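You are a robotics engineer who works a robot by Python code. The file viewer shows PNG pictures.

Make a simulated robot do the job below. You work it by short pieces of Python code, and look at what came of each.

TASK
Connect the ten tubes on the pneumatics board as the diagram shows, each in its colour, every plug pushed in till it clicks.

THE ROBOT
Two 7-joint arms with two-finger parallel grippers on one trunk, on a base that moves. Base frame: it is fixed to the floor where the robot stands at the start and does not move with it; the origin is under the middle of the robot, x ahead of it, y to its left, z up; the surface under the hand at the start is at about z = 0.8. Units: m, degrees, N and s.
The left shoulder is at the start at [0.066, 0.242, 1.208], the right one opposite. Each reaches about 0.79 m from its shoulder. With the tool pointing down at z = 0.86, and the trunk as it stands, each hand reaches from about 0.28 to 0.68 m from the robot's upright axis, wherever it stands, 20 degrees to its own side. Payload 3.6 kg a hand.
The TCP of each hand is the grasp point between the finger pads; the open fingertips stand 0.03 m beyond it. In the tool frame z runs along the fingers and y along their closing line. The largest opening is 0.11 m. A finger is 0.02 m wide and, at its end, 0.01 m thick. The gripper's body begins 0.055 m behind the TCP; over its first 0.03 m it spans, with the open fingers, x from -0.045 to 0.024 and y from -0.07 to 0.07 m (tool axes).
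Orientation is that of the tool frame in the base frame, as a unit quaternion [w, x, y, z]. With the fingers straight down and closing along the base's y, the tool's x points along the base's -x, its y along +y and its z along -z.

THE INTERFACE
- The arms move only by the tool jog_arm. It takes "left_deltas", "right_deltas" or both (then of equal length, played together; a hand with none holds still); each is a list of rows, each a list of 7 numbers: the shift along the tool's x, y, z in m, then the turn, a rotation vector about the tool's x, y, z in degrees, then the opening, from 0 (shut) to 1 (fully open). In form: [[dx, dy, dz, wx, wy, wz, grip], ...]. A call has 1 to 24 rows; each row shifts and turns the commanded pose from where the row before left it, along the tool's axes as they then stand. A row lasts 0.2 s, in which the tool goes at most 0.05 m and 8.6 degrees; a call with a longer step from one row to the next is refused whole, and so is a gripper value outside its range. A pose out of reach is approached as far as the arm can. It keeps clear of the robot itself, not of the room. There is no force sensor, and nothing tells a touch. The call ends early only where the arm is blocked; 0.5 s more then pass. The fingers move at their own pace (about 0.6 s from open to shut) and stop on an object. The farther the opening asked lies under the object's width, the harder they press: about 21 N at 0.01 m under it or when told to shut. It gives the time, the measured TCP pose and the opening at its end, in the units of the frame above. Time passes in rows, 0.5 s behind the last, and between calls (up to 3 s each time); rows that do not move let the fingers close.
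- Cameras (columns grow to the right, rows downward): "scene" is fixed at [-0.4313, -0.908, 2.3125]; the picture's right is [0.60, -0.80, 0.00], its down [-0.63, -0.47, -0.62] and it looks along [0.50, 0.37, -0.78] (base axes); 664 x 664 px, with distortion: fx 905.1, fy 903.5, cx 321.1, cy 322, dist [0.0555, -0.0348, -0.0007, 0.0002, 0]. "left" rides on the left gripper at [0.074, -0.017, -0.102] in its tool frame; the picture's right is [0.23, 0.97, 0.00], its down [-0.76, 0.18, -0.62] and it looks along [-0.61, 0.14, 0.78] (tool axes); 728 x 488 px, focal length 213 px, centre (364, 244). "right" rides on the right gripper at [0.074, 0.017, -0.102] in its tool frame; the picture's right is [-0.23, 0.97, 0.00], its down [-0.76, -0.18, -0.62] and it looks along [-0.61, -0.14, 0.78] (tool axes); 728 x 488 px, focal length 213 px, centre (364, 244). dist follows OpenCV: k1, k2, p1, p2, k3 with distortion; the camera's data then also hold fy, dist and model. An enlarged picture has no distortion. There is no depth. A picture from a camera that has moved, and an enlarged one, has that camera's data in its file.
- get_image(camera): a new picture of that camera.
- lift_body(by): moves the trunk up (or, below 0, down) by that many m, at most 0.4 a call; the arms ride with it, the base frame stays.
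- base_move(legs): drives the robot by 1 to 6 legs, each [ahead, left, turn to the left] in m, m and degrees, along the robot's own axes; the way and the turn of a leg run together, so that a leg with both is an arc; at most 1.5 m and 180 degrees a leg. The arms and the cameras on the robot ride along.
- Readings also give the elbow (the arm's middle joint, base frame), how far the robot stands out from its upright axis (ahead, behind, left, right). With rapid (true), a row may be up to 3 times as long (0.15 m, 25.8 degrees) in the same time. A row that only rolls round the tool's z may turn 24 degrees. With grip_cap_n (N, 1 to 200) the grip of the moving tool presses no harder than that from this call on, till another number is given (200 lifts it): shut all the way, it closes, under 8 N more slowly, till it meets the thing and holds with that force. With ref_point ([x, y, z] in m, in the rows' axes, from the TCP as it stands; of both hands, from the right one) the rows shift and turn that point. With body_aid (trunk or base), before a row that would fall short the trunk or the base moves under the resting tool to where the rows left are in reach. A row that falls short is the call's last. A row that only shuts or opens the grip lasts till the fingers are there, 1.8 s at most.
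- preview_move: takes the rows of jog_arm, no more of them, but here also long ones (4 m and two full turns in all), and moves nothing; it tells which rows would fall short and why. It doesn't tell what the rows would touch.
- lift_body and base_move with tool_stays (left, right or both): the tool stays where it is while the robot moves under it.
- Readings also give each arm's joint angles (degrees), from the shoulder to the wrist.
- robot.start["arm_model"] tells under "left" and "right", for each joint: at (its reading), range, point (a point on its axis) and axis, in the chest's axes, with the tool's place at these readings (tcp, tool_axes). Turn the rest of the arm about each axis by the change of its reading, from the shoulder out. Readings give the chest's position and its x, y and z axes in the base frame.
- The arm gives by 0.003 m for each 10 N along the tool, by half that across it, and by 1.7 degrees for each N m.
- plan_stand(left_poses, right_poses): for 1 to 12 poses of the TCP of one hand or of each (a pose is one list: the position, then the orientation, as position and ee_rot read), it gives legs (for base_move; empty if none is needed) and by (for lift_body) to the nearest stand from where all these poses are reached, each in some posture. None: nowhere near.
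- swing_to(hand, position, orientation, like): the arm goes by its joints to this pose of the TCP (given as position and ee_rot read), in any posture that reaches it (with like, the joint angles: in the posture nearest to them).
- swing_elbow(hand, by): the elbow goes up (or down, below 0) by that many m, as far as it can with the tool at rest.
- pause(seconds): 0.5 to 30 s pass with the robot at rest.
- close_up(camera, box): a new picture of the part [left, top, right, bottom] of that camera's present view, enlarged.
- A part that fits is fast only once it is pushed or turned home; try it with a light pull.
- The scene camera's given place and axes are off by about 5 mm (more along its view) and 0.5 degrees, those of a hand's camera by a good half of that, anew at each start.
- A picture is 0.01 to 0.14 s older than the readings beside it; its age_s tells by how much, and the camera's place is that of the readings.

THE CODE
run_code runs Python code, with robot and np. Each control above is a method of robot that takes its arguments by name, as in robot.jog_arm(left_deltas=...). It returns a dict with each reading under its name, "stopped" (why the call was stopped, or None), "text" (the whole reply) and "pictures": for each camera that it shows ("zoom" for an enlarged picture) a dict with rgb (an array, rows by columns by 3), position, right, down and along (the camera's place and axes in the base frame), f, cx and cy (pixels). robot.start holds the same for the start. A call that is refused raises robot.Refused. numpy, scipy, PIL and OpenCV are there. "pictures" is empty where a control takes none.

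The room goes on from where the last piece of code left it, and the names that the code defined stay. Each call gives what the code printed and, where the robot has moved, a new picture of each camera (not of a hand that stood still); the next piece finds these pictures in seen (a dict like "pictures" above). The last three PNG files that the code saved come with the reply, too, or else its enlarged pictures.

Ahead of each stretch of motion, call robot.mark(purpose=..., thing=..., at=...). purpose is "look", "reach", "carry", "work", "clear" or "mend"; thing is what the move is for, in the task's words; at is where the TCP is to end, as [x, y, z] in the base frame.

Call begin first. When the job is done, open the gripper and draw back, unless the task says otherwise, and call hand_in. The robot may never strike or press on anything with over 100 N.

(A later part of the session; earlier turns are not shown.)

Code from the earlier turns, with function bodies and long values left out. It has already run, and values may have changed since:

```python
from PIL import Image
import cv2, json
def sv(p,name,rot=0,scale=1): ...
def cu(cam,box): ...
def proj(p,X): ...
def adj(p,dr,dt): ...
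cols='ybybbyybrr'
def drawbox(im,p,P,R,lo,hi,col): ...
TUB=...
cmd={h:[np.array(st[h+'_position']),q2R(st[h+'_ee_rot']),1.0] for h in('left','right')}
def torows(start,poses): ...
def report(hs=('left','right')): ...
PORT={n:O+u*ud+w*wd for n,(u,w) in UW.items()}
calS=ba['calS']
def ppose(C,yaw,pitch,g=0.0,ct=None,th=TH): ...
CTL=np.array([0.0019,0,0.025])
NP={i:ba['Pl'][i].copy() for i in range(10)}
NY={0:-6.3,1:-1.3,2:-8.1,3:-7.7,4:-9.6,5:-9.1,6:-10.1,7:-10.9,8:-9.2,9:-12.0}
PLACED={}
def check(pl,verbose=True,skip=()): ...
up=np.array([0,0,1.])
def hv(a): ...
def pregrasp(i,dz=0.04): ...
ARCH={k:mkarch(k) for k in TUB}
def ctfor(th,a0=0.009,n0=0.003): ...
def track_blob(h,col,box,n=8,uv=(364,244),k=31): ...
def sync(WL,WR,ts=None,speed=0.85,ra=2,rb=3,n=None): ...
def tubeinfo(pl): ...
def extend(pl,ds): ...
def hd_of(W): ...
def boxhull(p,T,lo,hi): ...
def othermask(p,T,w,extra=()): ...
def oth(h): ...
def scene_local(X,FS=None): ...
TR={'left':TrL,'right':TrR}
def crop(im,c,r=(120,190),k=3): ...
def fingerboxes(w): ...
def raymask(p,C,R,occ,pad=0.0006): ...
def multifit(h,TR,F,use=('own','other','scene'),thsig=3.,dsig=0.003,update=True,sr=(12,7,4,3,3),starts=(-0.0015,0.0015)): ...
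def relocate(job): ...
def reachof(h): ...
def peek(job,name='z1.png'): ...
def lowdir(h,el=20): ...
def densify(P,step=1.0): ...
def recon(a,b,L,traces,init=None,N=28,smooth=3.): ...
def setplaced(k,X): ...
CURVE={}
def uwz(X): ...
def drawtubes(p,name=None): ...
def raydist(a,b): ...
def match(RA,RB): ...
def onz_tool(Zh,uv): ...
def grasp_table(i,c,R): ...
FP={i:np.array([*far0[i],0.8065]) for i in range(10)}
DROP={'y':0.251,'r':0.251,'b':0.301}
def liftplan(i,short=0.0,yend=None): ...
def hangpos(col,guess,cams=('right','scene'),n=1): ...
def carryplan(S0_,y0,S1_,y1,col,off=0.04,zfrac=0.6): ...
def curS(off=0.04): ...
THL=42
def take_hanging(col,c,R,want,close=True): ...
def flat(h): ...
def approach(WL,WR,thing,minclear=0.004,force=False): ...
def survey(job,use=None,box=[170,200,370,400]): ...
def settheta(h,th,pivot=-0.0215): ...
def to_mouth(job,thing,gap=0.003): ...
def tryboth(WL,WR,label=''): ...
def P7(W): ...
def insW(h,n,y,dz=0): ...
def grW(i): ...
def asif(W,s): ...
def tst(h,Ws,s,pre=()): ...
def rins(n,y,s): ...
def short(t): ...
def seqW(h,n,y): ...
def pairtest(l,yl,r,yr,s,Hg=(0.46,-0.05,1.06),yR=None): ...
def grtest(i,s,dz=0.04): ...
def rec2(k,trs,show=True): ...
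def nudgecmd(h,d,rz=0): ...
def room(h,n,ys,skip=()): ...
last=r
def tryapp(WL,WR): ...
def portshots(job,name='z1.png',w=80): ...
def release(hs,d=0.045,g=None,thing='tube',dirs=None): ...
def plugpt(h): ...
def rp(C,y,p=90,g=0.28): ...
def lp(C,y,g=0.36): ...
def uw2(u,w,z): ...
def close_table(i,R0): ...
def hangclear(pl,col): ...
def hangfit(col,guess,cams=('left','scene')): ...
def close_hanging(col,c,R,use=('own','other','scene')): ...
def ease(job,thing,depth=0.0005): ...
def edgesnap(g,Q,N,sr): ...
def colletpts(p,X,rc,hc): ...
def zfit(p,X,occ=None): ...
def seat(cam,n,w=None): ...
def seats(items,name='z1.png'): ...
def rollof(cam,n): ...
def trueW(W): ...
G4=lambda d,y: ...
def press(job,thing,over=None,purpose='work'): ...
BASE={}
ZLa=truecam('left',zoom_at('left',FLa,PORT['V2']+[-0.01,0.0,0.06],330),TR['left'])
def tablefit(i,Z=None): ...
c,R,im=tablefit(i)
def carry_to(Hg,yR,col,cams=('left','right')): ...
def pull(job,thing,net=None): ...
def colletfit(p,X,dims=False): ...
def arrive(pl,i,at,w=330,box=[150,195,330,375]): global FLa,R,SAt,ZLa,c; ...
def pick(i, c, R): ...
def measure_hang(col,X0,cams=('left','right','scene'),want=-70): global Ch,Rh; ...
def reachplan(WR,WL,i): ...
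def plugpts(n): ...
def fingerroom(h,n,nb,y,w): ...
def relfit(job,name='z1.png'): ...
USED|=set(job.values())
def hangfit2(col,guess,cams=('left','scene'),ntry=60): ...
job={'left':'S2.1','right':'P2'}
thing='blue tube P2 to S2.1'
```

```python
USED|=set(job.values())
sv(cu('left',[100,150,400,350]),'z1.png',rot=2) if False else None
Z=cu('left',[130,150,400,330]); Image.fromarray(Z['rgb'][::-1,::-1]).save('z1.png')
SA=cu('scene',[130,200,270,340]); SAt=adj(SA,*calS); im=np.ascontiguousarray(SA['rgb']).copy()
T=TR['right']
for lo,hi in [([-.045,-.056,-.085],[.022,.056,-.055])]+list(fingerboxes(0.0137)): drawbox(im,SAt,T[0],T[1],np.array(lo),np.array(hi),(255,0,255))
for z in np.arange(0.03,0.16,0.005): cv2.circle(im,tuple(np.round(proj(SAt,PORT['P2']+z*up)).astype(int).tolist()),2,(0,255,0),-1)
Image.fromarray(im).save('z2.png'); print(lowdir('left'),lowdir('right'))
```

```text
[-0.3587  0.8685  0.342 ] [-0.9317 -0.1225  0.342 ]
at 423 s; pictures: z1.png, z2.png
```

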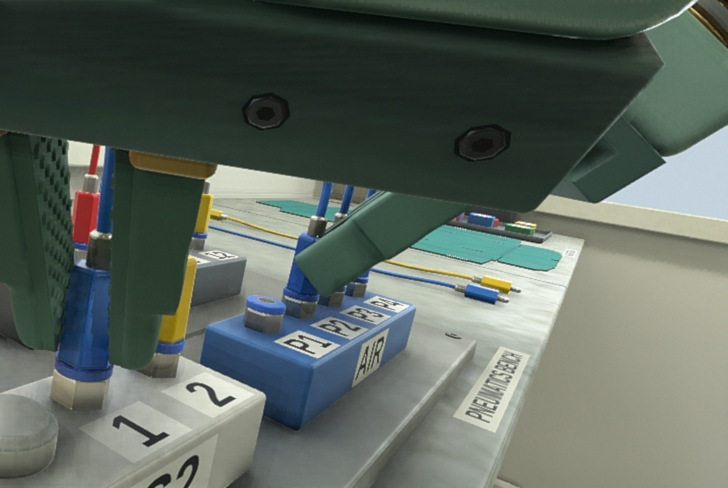

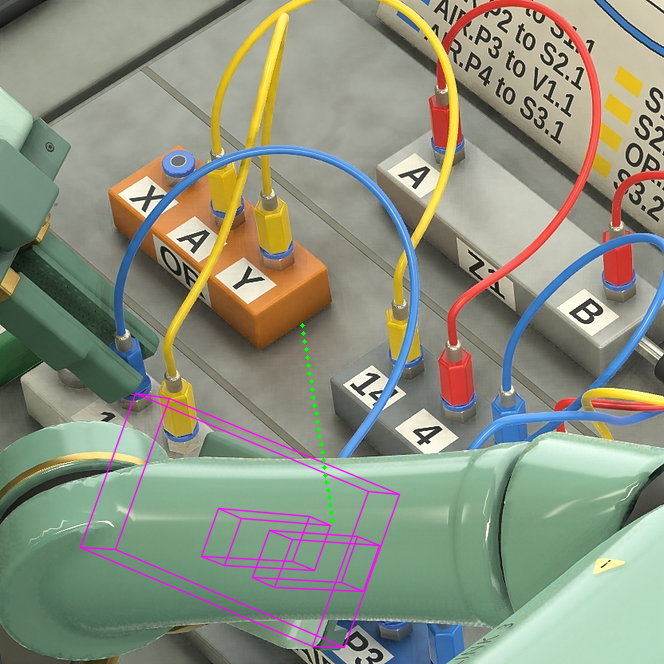

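```python
release(['left','right'],g={'right':0.178,'left':0.205},thing=thing); relocate({})
seats([('left','S2.1'),('right','S2.1'),('right','P2'),('left','P2'),('right','P3'),('right','S2.2')]); sv(cu('scene',[100,170,300,370]),'z2.png')
```

```text
4 rows; every row is in reach
left ports ['S1.1', 'S1.2', 'X'] res 0.2 shift [0.4  0.51 0.47] [ 0.   -0.03  0.05] sd [0.24 0.15 0.22] | true-cmd [ 1.9  -1.14  0.59] [-0.07 -0.11 -0.25]
right ports ['P1'] res 0.1 shift [ 0.52 -1.25  0.7 ] [-0.01 -0.02 -0.02] sd [0.88 0.29 0.4 ] | true-cmd [ 0.11 -0.18  0.46] [-0.18  0.27  0.59]
left S2.1 gap -0.02 mm inl collet 0.98 plug 0.42
right S2.1 gap -0.14 mm inl collet 0.77 plug 0.28
right P2 gap 0.07 mm inl collet 0.87 plug 0.54
left P2 gap 0.27 mm inl collet 0.91 plug 0.44
right P3 gap 1.68 mm inl collet 0.92 plug 1.00
right S2.2 gap 0.30 mm inl collet 0.90 plug 0.51
at 425 s; pictures: scene, right, left, z1.png, z2.png
```

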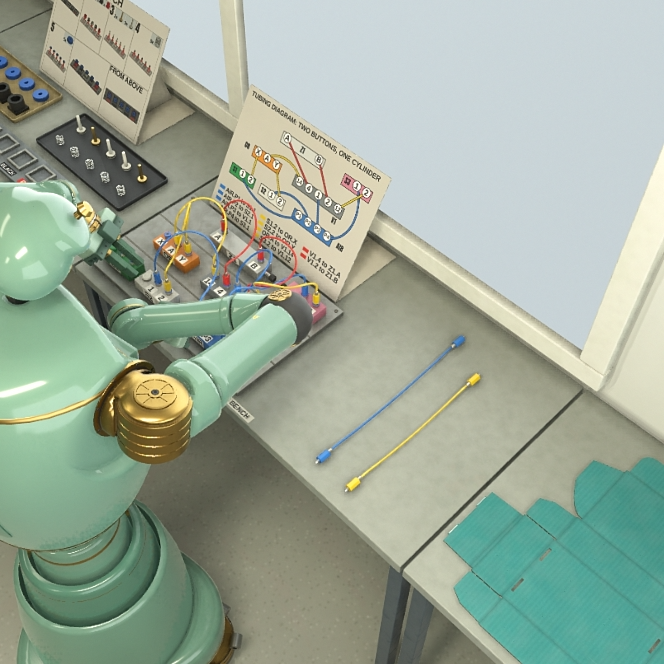

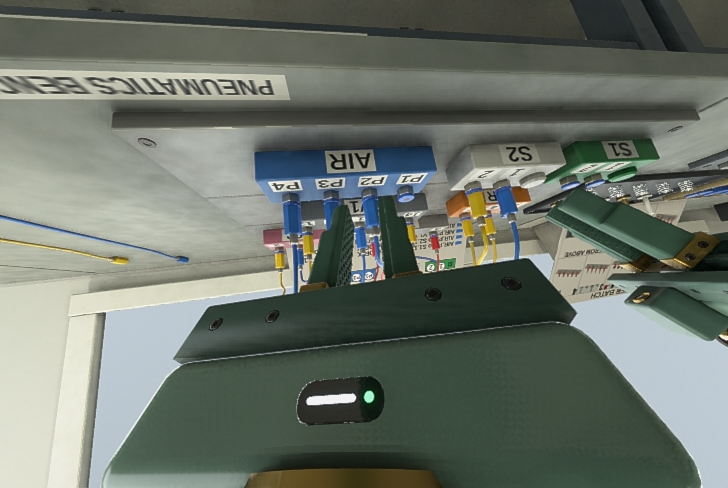

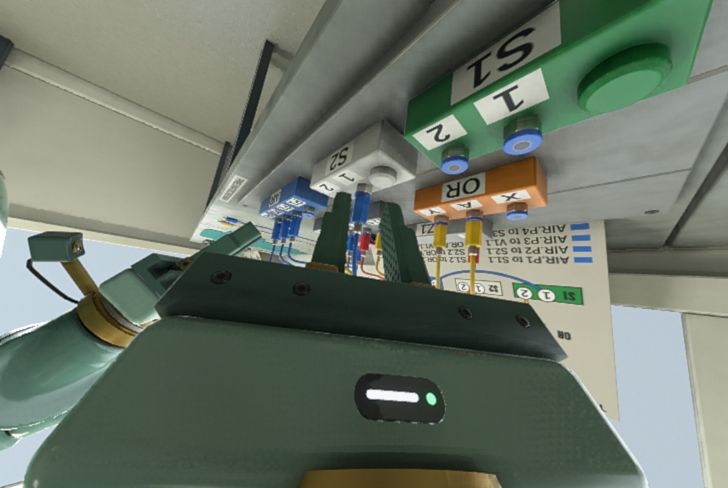

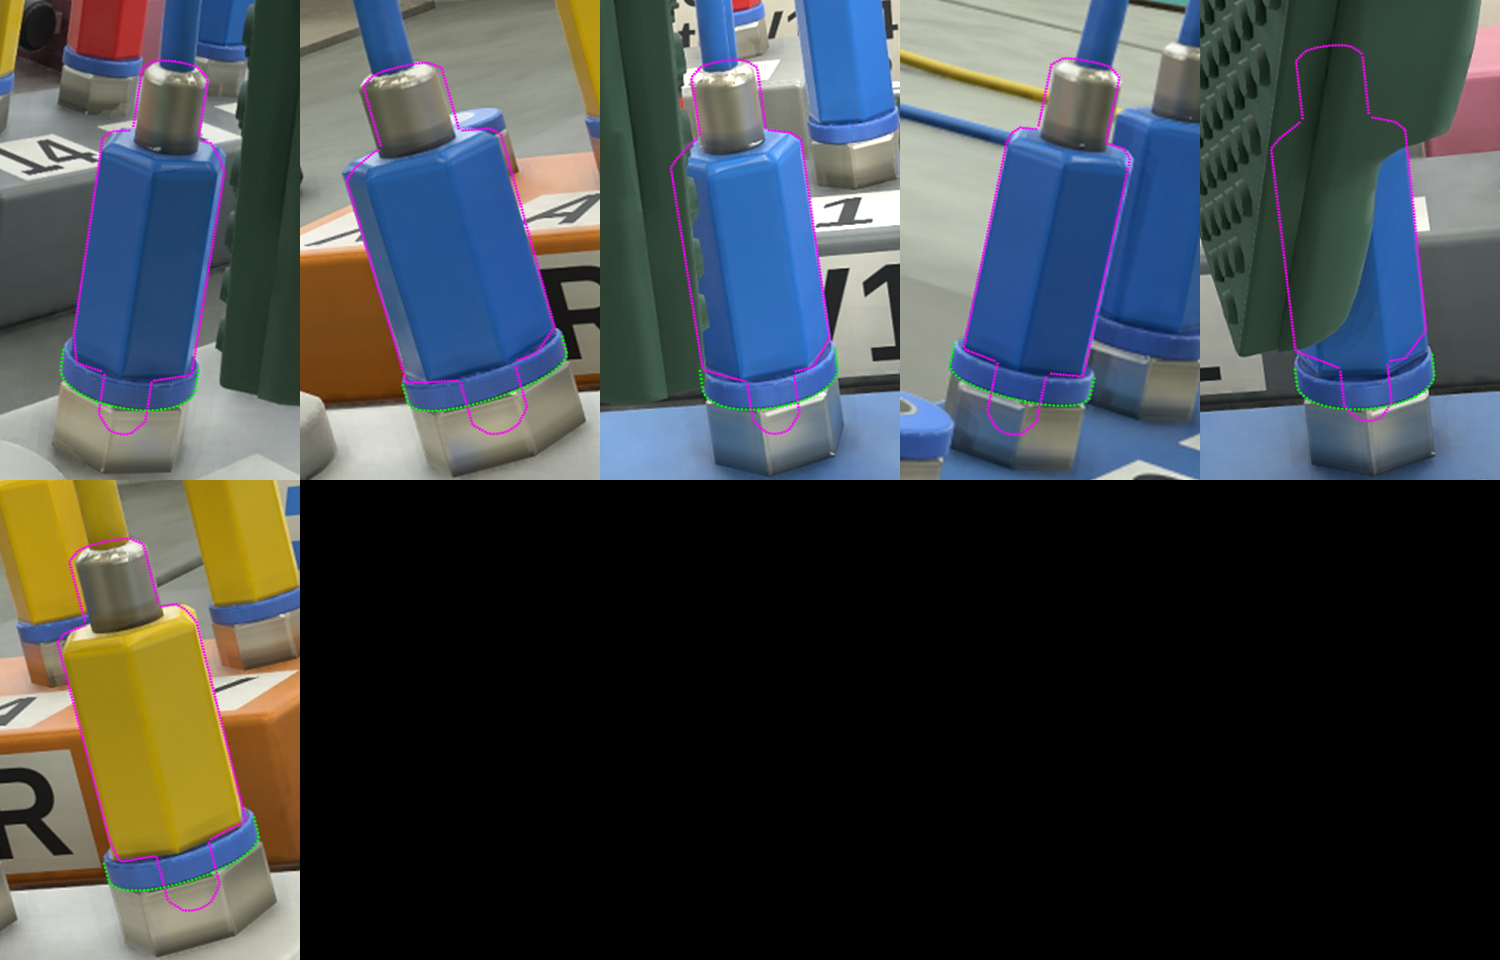

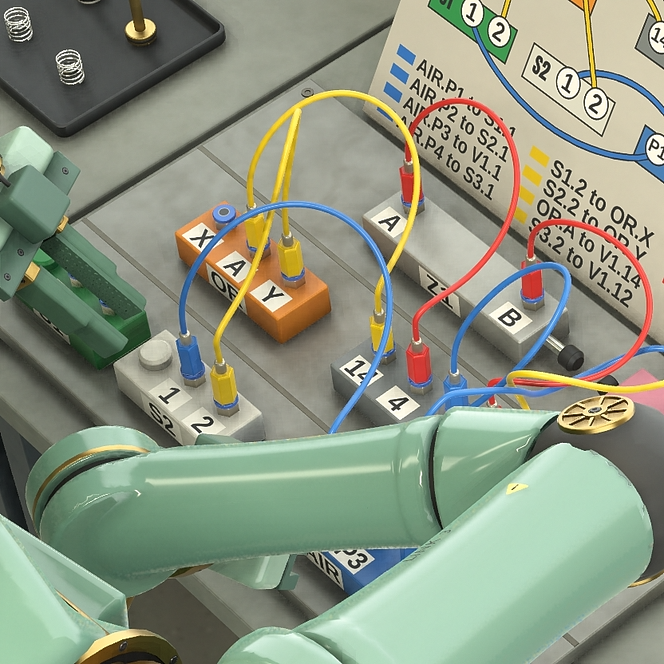

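```python
report(); print(last.keys()); print(cols, TUB)
print({k:last[k] for k in last if 'base' in k or 'chest' in k or 'stands' in k or 'elbow' in k})
```

```text
left P [0.3726 0.1644 0.899 ] meas-cmd mm [ 1.34 -1.05  0.3 ] rot [-0.11 -0.09 -0.33] w 0.023 q [ 52  68 -68 112 104 -48 -26]
right P [ 0.3077 -0.0421  0.8997] meas-cmd mm [-0.47  0.15 -0.38] rot [-0.21  0.3   0.58] w 0.0199 q [  85    5 -114  120   67 -114  154]
dict_keys(['stopped', 'text', 'time_s', 'left_position', 'left_ee_rot', 'left_width', 'left_joint angles', 'left_elbow', 'right_position', 'right_ee_rot', 'right_width', 'right_joint angles', 'right_elbow', "left joints allow a turn about the tool's z of", "right joints allow a turn about the tool's z of", 'trunk travel left (down, up)', 'robot x, y, heading', 'stands out', 'chest position', 'chest axes', 'pictures'])
ybybbyybrr {'B1': ('S1.1', 'P1'), 'B2': ('S2.1', 'P2'), 'B3': ('V1', 'P3'), 'B4': ('P4', 'S3.1'), 'Y1': ('X', 'S1.2'), 'Y2': ('Y', 'S2.2'), 'Y3': ('ORA', 'V14'), 'Y4': ('V12', 'S3.2'), 'R1': ('ZA', 'V4'), 'R2': ('ZB', 'V2')}
{'left_elbow': [0.1059, 0.4478, 1.1177], 'right_elbow': [0.3026, -0.3114, 1.1287], 'stands out': [0.485, 0.327, 0.593, 0.315], 'chest position': [-0.0208, -0.0694, 1.2111], 'chest axes': [[0.9918, 0.0027, -0.1277], [-0.0027, 1.0, -0.0001], [0.1277, 0.0004, 0.9918]]}
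at 425 s; pictures: none, as the robot has not moved
```

```python
setplaced('B2',np.array([PORT['S2.1']+0.034*up,PORT['S2.1']+[0.008,0,0.08],PORT['S2.1']+[0.02,-0.025,0.13],[0.42,0.035,0.995],PORT['P2']+[0.045,0.015,0.11],PORT['P2']+[0.012,0,0.07],PORT['P2']+0.034*up]))
im=drawtubes(SAt,'z1.png')
def fulltest(i,l,yl,r,yr,s1,s2,Hg,yR,yH=-75):
    Hg=np.array(Hg); d=FP[i]-NP[i]; d/=np.linalg.norm(d)
    WR=[ppose([0.29,-0.09,0.97],10,90),ppose([0.33,-0.30,0.97],0,45)]+[asif(w,s1) for w in[ppose(NP[i]+0.04*up,NY[i],0),grW(i),ppose(NP[i]+0.12*d+0.16*up,NY[i],50),ppose(FP[i]-0.02*d+(DROP[cols[i]]+0.01)*up,NY[i],90)]]
    WR+=[asif(W,s2) for W in[ppose((FP[i]+Hg)/2*[1,1,0]+[0,0,Hg[2]+DROP[cols[i]]],yR/2,90),ppose(Hg+DROP[cols[i]]*up-0.04*hv(yR),yR,90)]+seqW('right',r,yr)]
    w0=ppose([0.38,0.22,1.0],yH,90,0,CTL,THL)
    WL=[w0]*6+[asif(ppose(Hg-0.06*hv(yH),yH,90,0,CTL,THL),s2)]+[asif(W,s2) for W in[ppose(Hg,yH,90,0,CTL,THL)]+seqW('left',l,yl)]
    return short(robot.preview_move(left_deltas=torows(cmd['left'],WL),right_deltas=torows(cmd['right'],WR))['text'])
for s in[(0,0,0),(0.008,0.068,0),(0.03,0.10,0)]:
    for yl,yr in[(-90,20),(-90,40),(-75,30),(-100,10)]:
        print(s,yl,yr,fulltest(6,'X',yl,'S1.2',yr,(0,0,0),s,[0.46,0.14,1.07],50))
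```

```text
(0, 0, 0) -90 20 R r1 the arm would meet the robot's body 0.073 m and 2.0
(0, 0, 0) -90 40 R r1 the arm would meet the robot's body 0.073 m and 2.0
(0, 0, 0) -75 30 R r1 the arm would meet the robot's body 0.073 m and 2.0
(0, 0, 0) -100 10 R r1 the arm would meet the robot's body 0.073 m and 2.0
(0.008, 0.068, 0) -90 20 R r1 the arm would meet the robot's body 0.073 m and 2.0
(0.008, 0.068, 0) -90 40 R r1 the arm would meet the robot's body 0.073 m and 2.0
(0.008, 0.068, 0) -75 30 R r1 the arm would meet the robot's body 0.073 m and 2.0
(0.008, 0.068, 0) -100 10 R r1 the arm would meet the robot's body 0.073 m and 2.0
(0.03, 0.1, 0) -90 20 R r1 the arm would meet the robot's body 0.073 m and 2.0
(0.03, 0.1, 0) -90 40 R r1 the arm would meet the robot's body 0.073 m and 2.0
(0.03, 0.1, 0) -75 30 R r1 the arm would meet the robot's body 0.073 m and 2.0
(0.03, 0.1, 0) -100 10 R r1 the arm would meet the robot's body 0.073 m and 2.0
at 425 s; pictures: scene, z1.png
```

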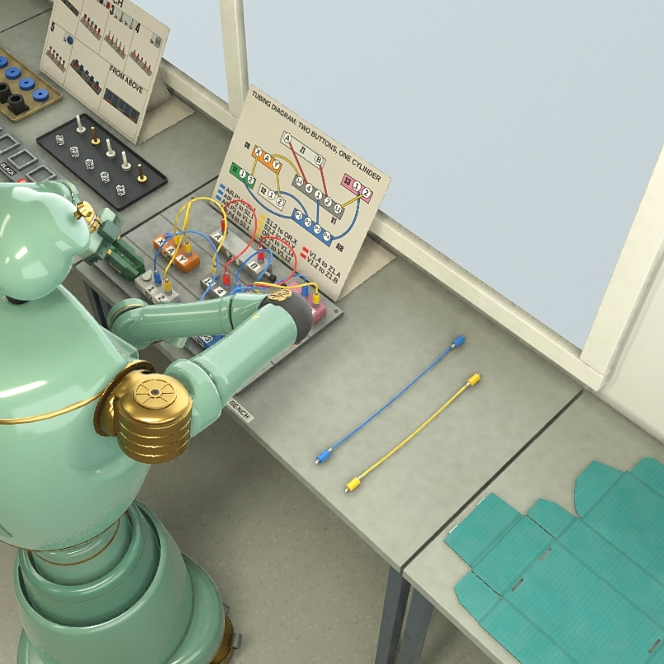

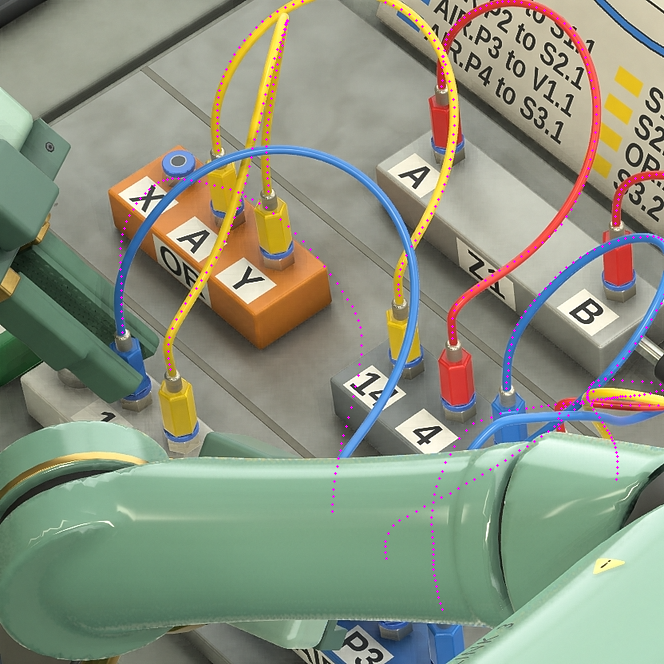

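```python
print(plugpt('right'),plugpt('left'))
setplaced('B2',np.array([PORT['S2.1']+0.034*up,PORT['S2.1']+[0.01,0,0.08],PORT['S2.1']+[0.03,-0.02,0.13],[0.445,0.03,0.99],PORT['P2']+[0.07,0.005,0.11],PORT['P2']+[0.02,0,0.07],PORT['P2']+0.034*up]))
i=6
for WR in([rp([0.325,-0.10,0.90],8,88),rp([0.31,-0.25,0.91],0,55),pregrasp(i,0.04)],
          [rp([0.325,-0.09,0.92],12,85),rp([0.31,-0.25,0.93],3,50),pregrasp(i,0.04)],
          [rp([0.325,-0.09,0.90],15,80),rp([0.31,-0.25,0.90],5,45),pregrasp(i,0.04)]):
    WL=[lp([0.39,0.19,0.95],-70),lp([0.42,0.21,1.03],-73),lp(np.array([0.45,0.15,1.07])-0.06*hv(-75)+0.008*up,-75)]
    pl,ok=reachplan(WR,WL,i); print(ok)
```

```text
[ 0.3297 -0.0374  0.8819] [0.3779 0.1504 0.8792]
 hand-hand [171, 223, 274, 308, 336, 365, 400, 439, 477, 515, 552, 588, 625, 655, 665]
  left tubes 35 43 52 60 66 74 81 89 97 105 112 120 130 137 140
  left wrist dist 0.381..0.436
  right tubes 27 25 33 54 73 83 105 133 151 170 192 219 250 273 281
  right wrist dist 0.279..0.523
17 rows; every row is in reach
True
 hand-hand [168, 213, 261, 299, 327, 355, 388, 426, 465, 503, 542, 580, 621, 654, 665]
  left tubes 35 43 52 60 66 74 81 89 97 105 112 120 130 137 140
  left wrist dist 0.381..0.436
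  right tubes 26 20 30 42 65 81 97 122 143 162 184 212 246 272 281
  right wrist dist 0.285..0.523
17 rows; every row is in reach
True
 hand-hand [167, 210, 255, 287, 319, 352, 392, 434, 477, 522, 565, 614, 652, 665]
  left tubes 35 44 53 61 69 77 85 93 102 110 119 129 137 140
  left wrist dist 0.381..0.436
  right tubes 26 20 30 43 57 66 91 120 139 164 198 238 269 281
  right wrist dist 0.309..0.523
16 rows; every row is in reach
True
at 425 s; pictures: scene
```

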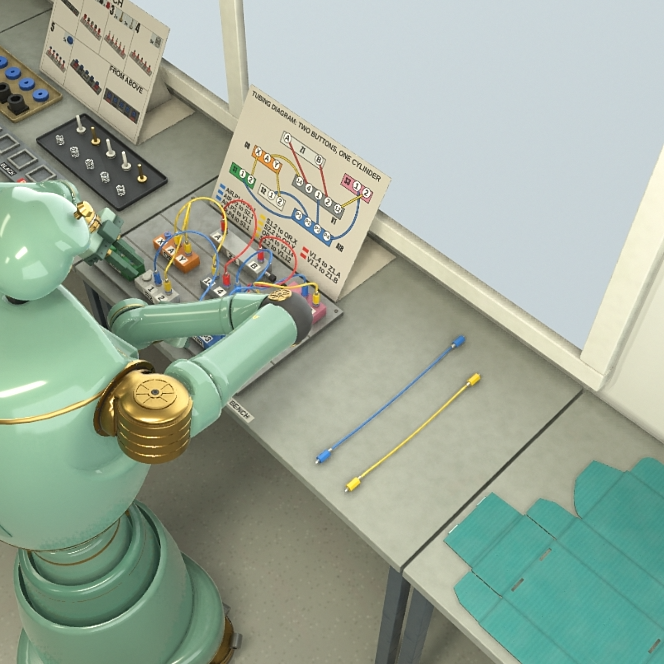

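```python
def fulltest(i,l,yl,r,yr,s1,s2,Hg,yR,yH=-75,pre=None):
    Hg=np.array(Hg); d=FP[i]-NP[i]; d/=np.linalg.norm(d)
    WR=(pre or [ppose([0.325,-0.10,0.90],12,84),ppose([0.31,-0.25,0.91],3,50)])+[asif(w,s1) for w in[ppose(NP[i]+0.04*up,NY[i],0),grW(i),ppose(NP[i]+0.12*d+0.16*up,NY[i],50),ppose(FP[i]-0.02*d+(DROP[cols[i]]+0.01)*up,NY[i],90)]]
    n0=len(WR)
    WR+=[asif(W,s2) for W in[ppose((FP[i]+Hg)/2*[1,1,0]+[0,0,Hg[2]+DROP[cols[i]]],yR/2,90),ppose(Hg+DROP[cols[i]]*up-0.04*hv(yR),yR,90)]+seqW('right',r,yr)]
    w0=ppose([0.40,0.22,1.0],yH,90,0,CTL,THL)
    WL=[w0]*n0+[asif(ppose(Hg-0.06*hv(yH),yH,90,0,CTL,THL),s2)]+[asif(W,s2) for W in[ppose(Hg,yH,90,0,CTL,THL)]+seqW('left',l,yl)]
    return short(robot.preview_move(left_deltas=torows(cmd['left'],WL),right_deltas=torows(cmd['right'],WR))['text'])
for s in[(0,0,0),(0.008,0.068,0),(0.03,0.10,0)]:
    for yl,yr in[(-90,20),(-90,40),(-75,30),(-100,10),(-60,50)]:
        print(s,yl,yr,fulltest(6,'X',yl,'S1.2',yr,(0,0,0),s,[0.46,0.14,1.07],50))
room('left','X',range(-120,-40,10)); room('right','S1.2',range(-20,70,10))
for y in range(-110,-40,10): print('L',y,[round(fingerroom('left','X','ORA',y,w)*1e3,1) for w in(0.012,0.0225)])
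```

```text
(0, 0, 0) -90 20 R r9 joint 2 at its end (1 is at the shoulder) 0.039 m and 3.0
(0, 0, 0) -90 40 OK
(0, 0, 0) -75 30 R r11 joint 2 at its end (1 is at the shoulder) 0.012 m and 0.0
(0, 0, 0) -100 10 R r9 joint 2 at its end (1 is at the shoulder) 0.088 m and 10.0
(0, 0, 0) -60 50 OK
(0.008, 0.068, 0) -90 20 OK
(0.008, 0.068, 0) -90 40 OK
(0.008, 0.068, 0) -75 30 OK
(0.008, 0.068, 0) -100 10 OK
(0.008, 0.068, 0) -60 50 OK
(0.03, 0.1, 0) -90 20 OK
(0.03, 0.1, 0) -90 40 OK
(0.03, 0.1, 0) -75 30 OK
(0.03, 0.1, 0) -100 10 OK
(0.03, 0.1, 0) -60 50 OK
left X -120 Y3 19
left X -110 Y3 21
left X -100 Y3 22
left X -90 Y3 21
left X -80 Y3 20
left X -70 Y3 17
left X -60 Y3 15
left X -50 Y3 13
right S1.2 -20 
right S1.2 -10 
right S1.2 0 
right S1.2 10 
right S1.2 20 B2 20
right S1.2 30 B2 11
right S1.2 40 Y2 23 B2 0
right S1.2 50 Y2 14 B2 -9
right S1.2 60 Y2 10 B2 -19
L -110 [np.float64(15.6), np.float64(15.9)]
L -100 [np.float64(16.8), np.float64(18.5)]
L -90 [np.float64(15.7), np.float64(16.2)]
L -80 [np.float64(14.0), np.float64(14.0)]
L -70 [np.float64(11.5), np.float64(11.5)]
L -60 [np.float64(9.0), np.float64(7.9)]
L -50 [np.float64(7.8), np.float64(4.9)]
at 425 s; pictures: scene
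```

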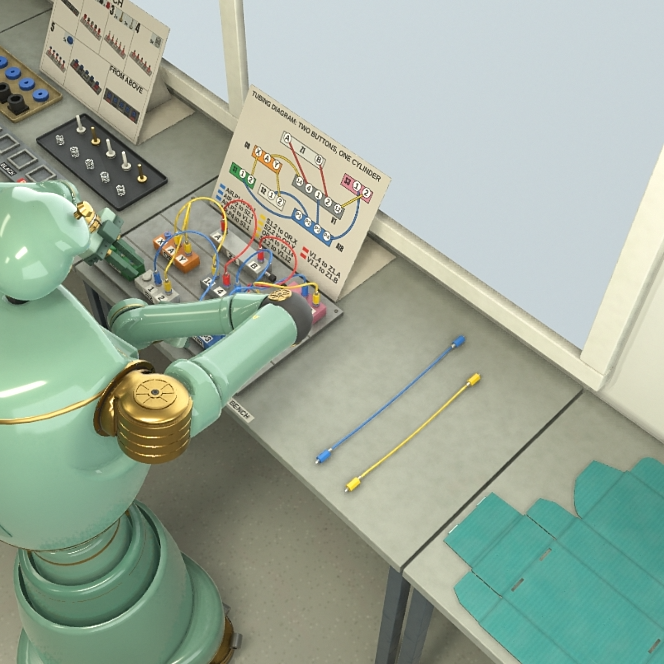

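```python
for s in[(0.008,0.068,0),(0.015,0.08,0),(0.02,0.10,0)]:
    for yl,yr in[(-80,8),(-70,0)]:
        print(s,yl,yr,fulltest(4,'S1.1',yl,'P1',yr,s,s,[0.40,0.11,1.07],65,yH=-65))
    for yl,yr in[(-85,5),(-85,15),(-110,15)]:
        print(s,yl,yr,'Y1',fulltest(6,'X',yl,'S1.2',yr,(0,0,0),s,[0.47,0.17,1.07],30,yH=-85))
for k in('Y2','Y3'): print(k,uwz(CURVE[k])[::2].round().astype(int).tolist())
print(uwz(np.array([PORT[n] for n in('S1.1','S1.2','X','P1','P2','S2.1')])).round())
```

```text
(0.008, 0.068, 0) -80 8 OK
(0.008, 0.068, 0) -70 0 OK
(0.008, 0.068, 0) -85 5 Y1 OK
(0.008, 0.068, 0) -85 15 Y1 OK
(0.008, 0.068, 0) -110 15 Y1 OK
(0.015, 0.08, 0) -80 8 OK
(0.015, 0.08, 0) -70 0 R r12 the arm would meet the robot's body 0.005 m and 0.0
(0.015, 0.08, 0) -85 5 Y1 OK
(0.015, 0.08, 0) -85 15 Y1 OK
(0.015, 0.08, 0) -110 15 Y1 OK
(0.02, 0.1, 0) -80 8 OK
(0.02, 0.1, 0) -70 0 R r12 the arm would meet the robot's body 0.008 m and 0.0
(0.02, 0.1, 0) -85 5 Y1 OK
(0.02, 0.1, 0) -85 15 Y1 OK
(0.02, 0.1, 0) -110 15 Y1 OK
Y2 [[-130, 100, 34], [-129, 102, 55], [-129, 105, 76], [-127, 110, 97], [-124, 115, 118], [-118, 116, 138], [-105, 105, 150], [-94, 88, 145], [-87, 74, 130], [-82, 62, 113], [-80, 50, 95], [-79, 36, 79], [-77, 19, 68], [-73, 2, 55], [-74, 0, 34]]
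Y3 [[-166, 100, 34], [-165, 103, 56], [-164, 108, 76], [-162, 122, 93], [-157, 140, 102], [-149, 160, 105], [-131, 167, 112], [-113, 177, 105], [-95, 178, 94], [-78, 170, 83], [-65, 158, 71], [-53, 141, 64], [-44, 122, 60], [-37, 102, 55], [-38, 100, 34]]
[[-228.    0.    0.]
 [-194.   -0.    0.]
 [-202.  100.    0.]
 [   0.    0.    0.]
 [  36.   -0.    0.]
 [-108.    0.    0.]]
at 425 s; pictures: scene
```

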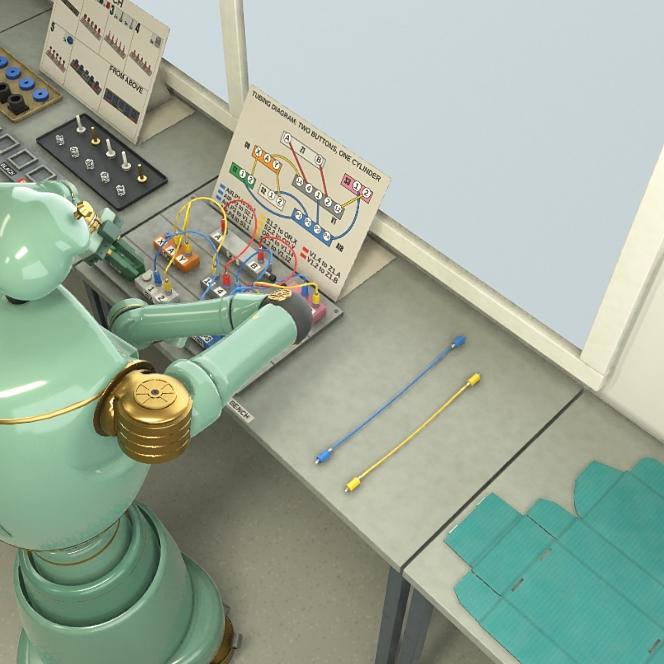

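```python
s=(0.006,0.072,0)
for Hg_,yR_,yH_,yl,yr in[([0.48,0.13,1.07],15,-70,-100,5),([0.48,0.15,1.07],10,-70,-100,0),([0.48,0.15,1.07],10,-70,-100,-5),([0.48,0.12,1.07],5,-70,-95,5),([0.48,0.16,1.07],15,-70,-105,8)]:
    print(Hg_,yR_,yH_,yl,yr,fulltest(6,'X',yl,'S1.2',yr,(0,0,0),s,Hg_,yR_,yH=yH_))
for yl,yr in[(-100,5),(-90,5),(-100,10),(-85,10)]:
    check({'left':[lp(PORT['X']+0.013*up,yl,0.12)],'right':[rp(PORT['S1.2']+0.013*up,yr,90,0.12)]})
```

```text
[0.48, 0.13, 1.07] 15 -70 -100 5 OK
[0.48, 0.15, 1.07] 10 -70 -100 0 OK
[0.48, 0.15, 1.07] 10 -70 -100 -5 R r9 joint 2 at its end (1 is at the shoulder) 0.037 m and 2.0
[0.48, 0.12, 1.07] 5 -70 -95 5 OK
[0.48, 0.16, 1.07] 15 -70 -105 8 OK
 hand-hand [77]
  left tubes 23
  left wrist dist 0.587..0.587
  right tubes 35
  right wrist dist 0.588..0.588
 hand-hand [71]
  left tubes 22
  left wrist dist 0.566..0.566
  right tubes 35
  right wrist dist 0.588..0.588
 hand-hand [76]
  left tubes 23
  left wrist dist 0.587..0.587
  right tubes 29
  right wrist dist 0.578..0.578
 hand-hand [67]
  left tubes 22
  left wrist dist 0.554..0.554
  right tubes 29
  right wrist dist 0.578..0.578
at 425 s; pictures: scene
```

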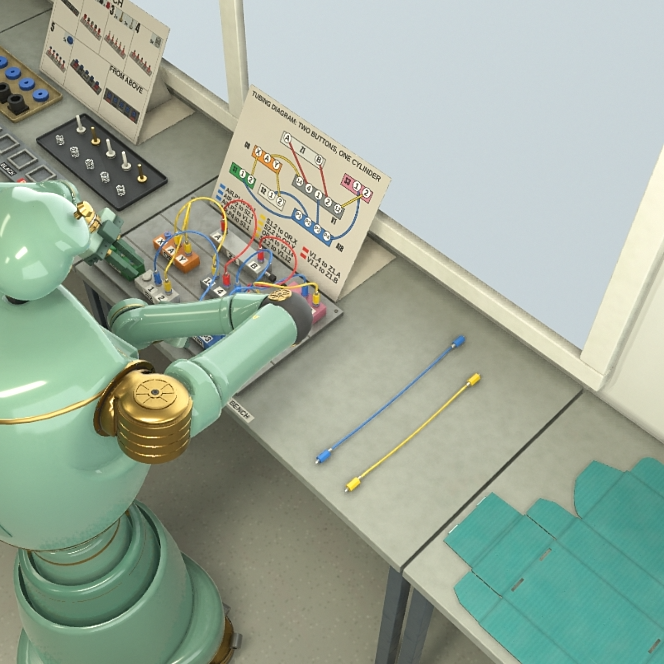

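```python
i=6; col='y'; Hg=np.array([0.48,0.14,1.07]); step=np.array([0.006,0.072,0])
WR=[rp([0.324,-0.10,0.895],11,85),rp([0.31,-0.25,0.90],3,50),pregrasp(i,0.04)]
WL=[lp([0.388,0.168,0.96],-69),lp([0.418,0.155,1.045],-71),lp(Hg-step-0.06*hv(-72)+0.008*up,-72)]
pl,ok=reachplan(WR,WL,i); print(ok)
if ok: arrive(pl,i,np.array([0.43,0.03,0.93]),w=400)
```

```text
hand-hand [169, 217, 261, 287, 309, 331, 357, 387, 418, 452, 483, 514, 548, 575, 584]
  left tubes 34 40 45 48 52 56 61 66 72 79 84 86 86 83 82
  left wrist dist 0.373..0.423
  right tubes 27 25 35 51 65 73 92 120 138 156 180 210 245 271 281
  right wrist dist 0.291..0.523
17 rows; every row is in reach
True
15 rows; every row is in reach
t 428.2 rows 15
right P [ 0.2881 -0.4919  0.8648] meas-cmd mm [ 4.17 -0.98 -2.89] rot [-0.09  0.1   0.65] w 0.0309 q [  86   54 -118   69  160 -125   63]
left P [0.4485 0.1388 1.0985] meas-cmd mm [-1.33 -2.14  1.31] rot [ 0.15 -0.   -0.13] w 0.0391 q [ 81  58 -63 102 129 -81  -9]
left ports ['P1'] res 0.2 shift [ 1.85  0.15 -0.21] [ 0.02 -0.1   0.04] sd [0.57 0.7  0.75] | true-cmd [ 0.8  -2.29  1.81] [ 0.15 -0.1  -0.05]
plug [ 0.264  -0.4868  0.8064] was [ 0.2657 -0.4857  0.8062] yaw -10.2 inl 0.83 sd z 0.29
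at 428 s; pictures: scene, right, left, z1.png, z2.png, z3.png
```

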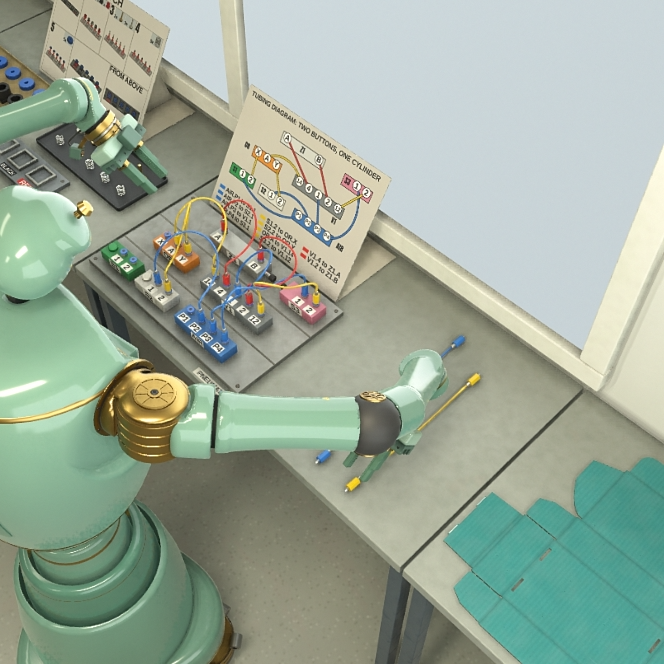

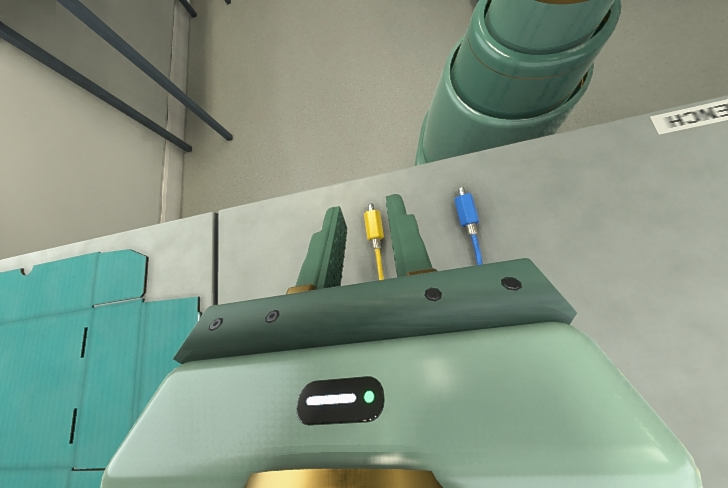

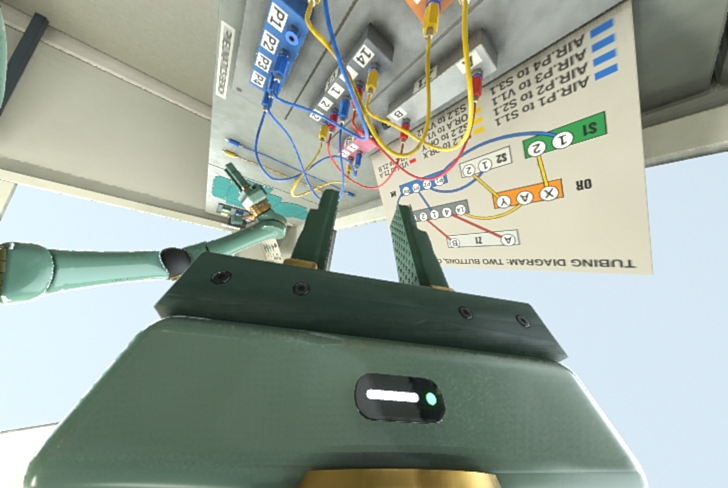

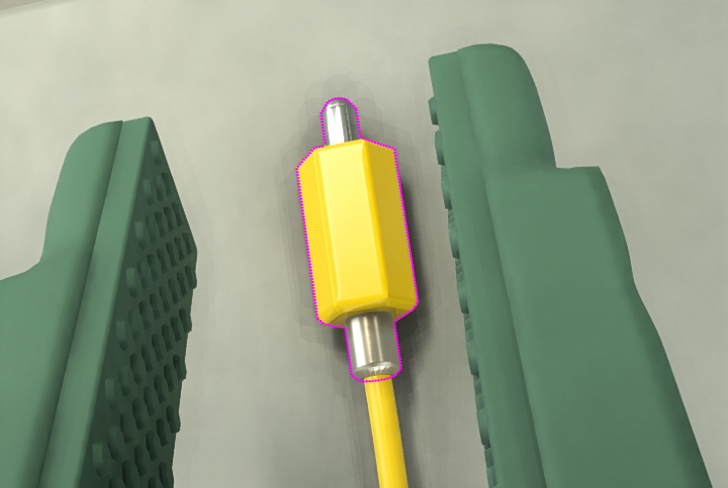

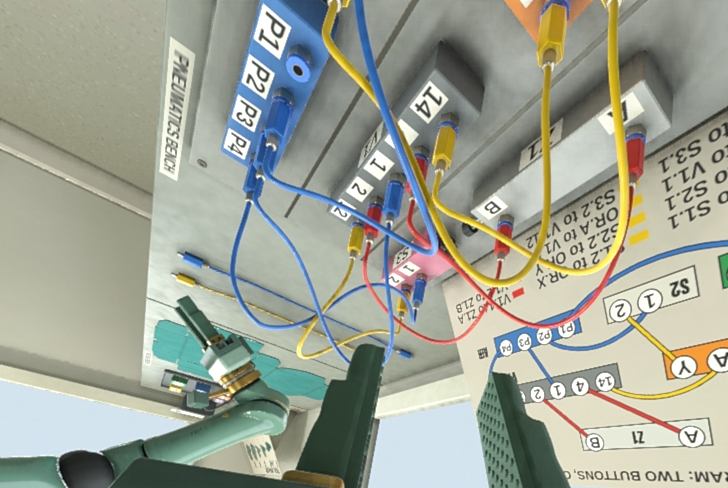

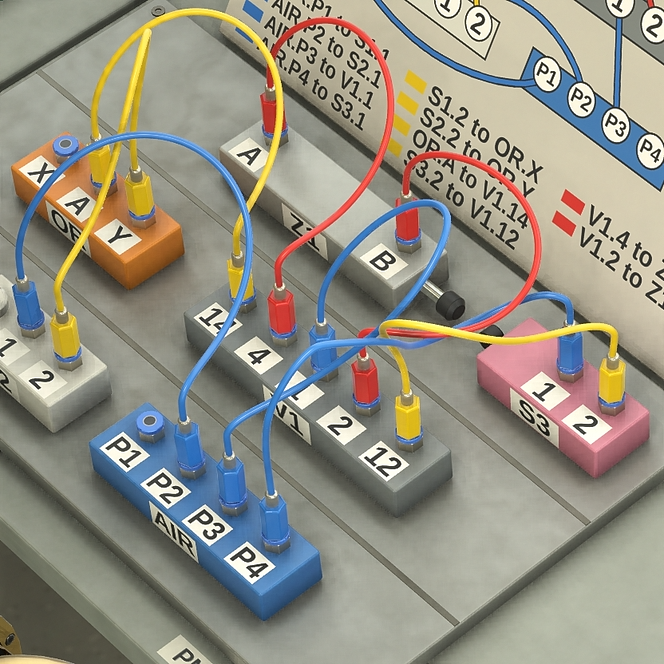

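```python
tS=[(22,278),(20,235),(35,185),(70,148),(115,134),(165,142),(210,172),(238,215),(248,265),(235,315),(208,355),(186,395),(184,420)]
tL=[(360,2),(368,60),(388,125),(412,175),(433,220),(437,245),(425,252),(390,238),(340,212),(295,192),(270,180),(270,148)]
X=recon('S2.1','P2',0.356,[(SAt,tS,True),(ZLa,tL,False)],CURVE['B2']); setplaced('B2',X); ARCH['B2']=PLACED['B2']; print(uwz(X)[::2].round().astype(int).tolist())
A=drawtubes(SAt); B=drawtubes(ZLa)
pick(i,c,R); report()
Image.fromarray(A).save('z2.png'); Image.fromarray(B).save('z3.png')
room('right','S1.2',range(-10,40,10)); room('right','P1',range(-20,30,10))
```

```text
cost 324.4
[[-108, 0, 34], [-96, 58, 123], [-6, 90, 71], [36, 0, 34]]
aim -1.8 mm
4 rows; every row is in reach
open: c [-5.89 -0.54 25.  ] theta 40.3 side -0.1 roll 1.8 inl 0.89 fingertip below axis 6.4 mm by picture, 5.7 by readings
width 0.0135 lowered 0
 hand-hand [586, 578, 574, 574, 574, 573, 573, 573, 574, 576, 580, 585, 586, 587, 588, 590, 591, 593, 594, 595, 596]
  right tubes 280 283 282 283 283 284 286 290 291 292 296 304 311 311 313 316 318 321 323 326 327
  right wrist dist 0.427..0.522
21 rows; every row is in reach
t 434.6 rows 21
right P [ 0.5721 -0.5416  1.0836] meas-cmd mm [ 2.69  1.94 -0.26] rot [-0.12  0.08  0.34] w 0.0135 q [102  63 -93  80  89 -66  51]
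left P [0.4488 0.1388 1.0981] meas-cmd mm [-1.03 -2.14  0.91] rot [ 0.14 -0.13  0.02] w 0.0391 q [ 81  58 -63 102 129 -81  -9]
right P [ 0.5721 -0.5416  1.0836] meas-cmd mm [ 2.69  1.94 -0.26] rot [-0.12  0.08  0.34] w 0.0135 q [102  63 -93  80  89 -66  51]
right S1.2 -10 
right S1.2 0 
right S1.2 10 B2 27
right S1.2 20 B2 17
right S1.2 30 B2 8
right P1 -20 B2 16
right P1 -10 B2 16
right P1 0 B2 12
right P1 10 B2 9
right P1 20 B3 26 B2 6
at 435 s; pictures: scene, right, z1.png, z2.png, z3.png
```

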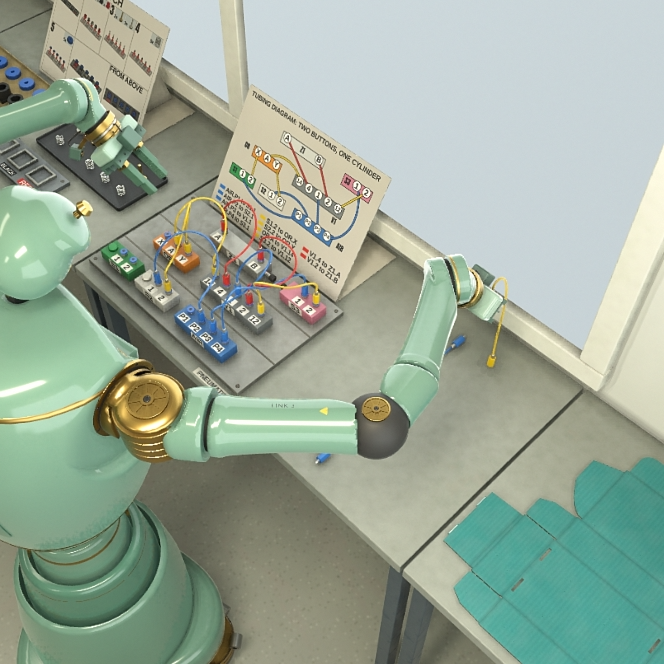

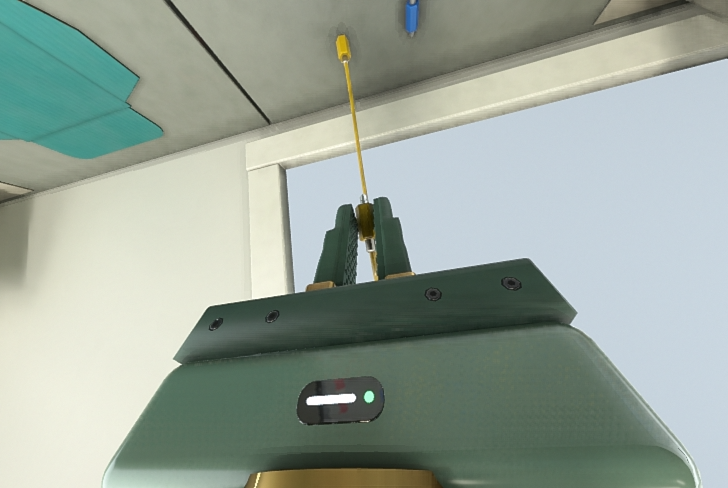

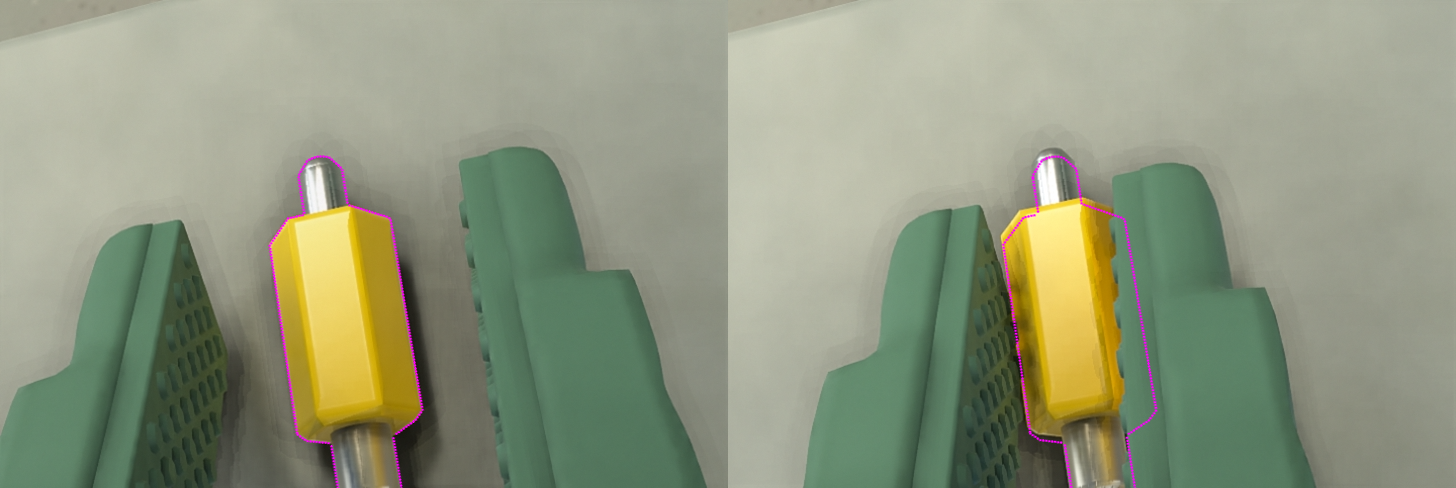

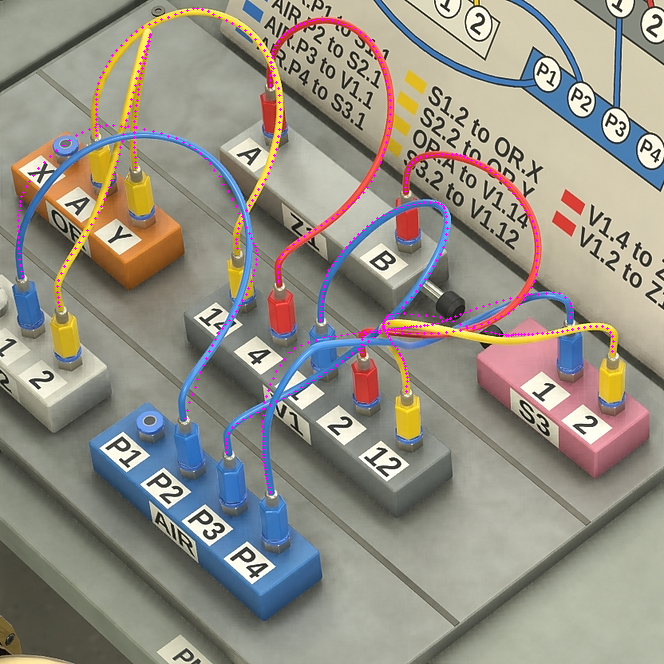

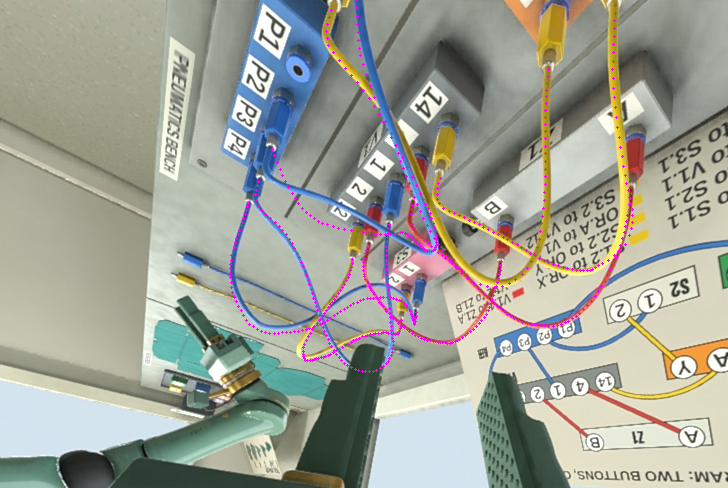

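```python
X0=densify(CURVE['B2'],0.002); X0=X0[np.linspace(0,len(X0)-1,29).astype(int)]
X=recon('S2.1','P2',0.356,[(SAt,tS,True),(ZLa,tL,False)],X0); setplaced('B2',X); ARCH['B2']=PLACED['B2']; print(uwz(X)[::2].round().astype(int).tolist())
Hg1=Hg-step; carry_to(Hg1,12,'y'); report()
X=hangpos('y',Hg1,('left','right'),n=3)
```

```text
cost 26.6
[[-108, 0, 34], [-108, 3, 59], [-107, 10, 83], [-105, 24, 104], [-99, 45, 116], [-88, 68, 116], [-68, 83, 113], [-44, 86, 114], [-22, 88, 102], [-9, 86, 81], [8, 72, 69], [20, 51, 62], [28, 28, 60], [37, 5, 58], [36, 0, 34]]
n 23 hanging plug clearance [328, 325, 314, 297, 272, 241, 209, 183, 165, 149, 133, 114, 86, 60, 51, 65, 86, 82, 64, 51, 46, 45, 45]
 hand-hand [596, 594, 587, 574, 555, 530, 504, 480, 455, 427, 400, 373, 344, 314, 282, 248, 215, 189, 169, 154, 143, 138, 138]
  right tubes 328 329 328 320 310 301 297 301 310 318 319 318 314 311 311 313 320 316 312 311 311 311 311
  right wrist dist 0.450..0.526
23 rows; every row is in reach
t 441.7 rows 23
right P [0.4135 0.0551 1.3355] meas-cmd mm [-0.95  1.86 -0.86] rot [-0.11 -0.13  0.42] w 0.0135 q [ 139   -7  -88   70  125 -102   99]
left P [0.4498 0.1387 1.0984] meas-cmd mm [-0.03 -2.24  1.21] rot [ 0.14 -0.13  0.02] w 0.0391 q [ 82  58 -64 102 129 -81  -9]
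right P [0.4135 0.0551 1.3355] meas-cmd mm [-0.95  1.86 -0.86] rot [-0.11 -0.13  0.42] w 0.0135 q [ 139   -7  -88   70  125 -102   99]
[0.4722 0.0703 1.0716] 1.1
[0.4722 0.0703 1.0716] 1.1
[0.4722 0.0703 1.0716] 1.1
at 442 s; pictures: scene, right, 2136_zoom.png, 2137_zoom.png, 2138_zoom.png
```

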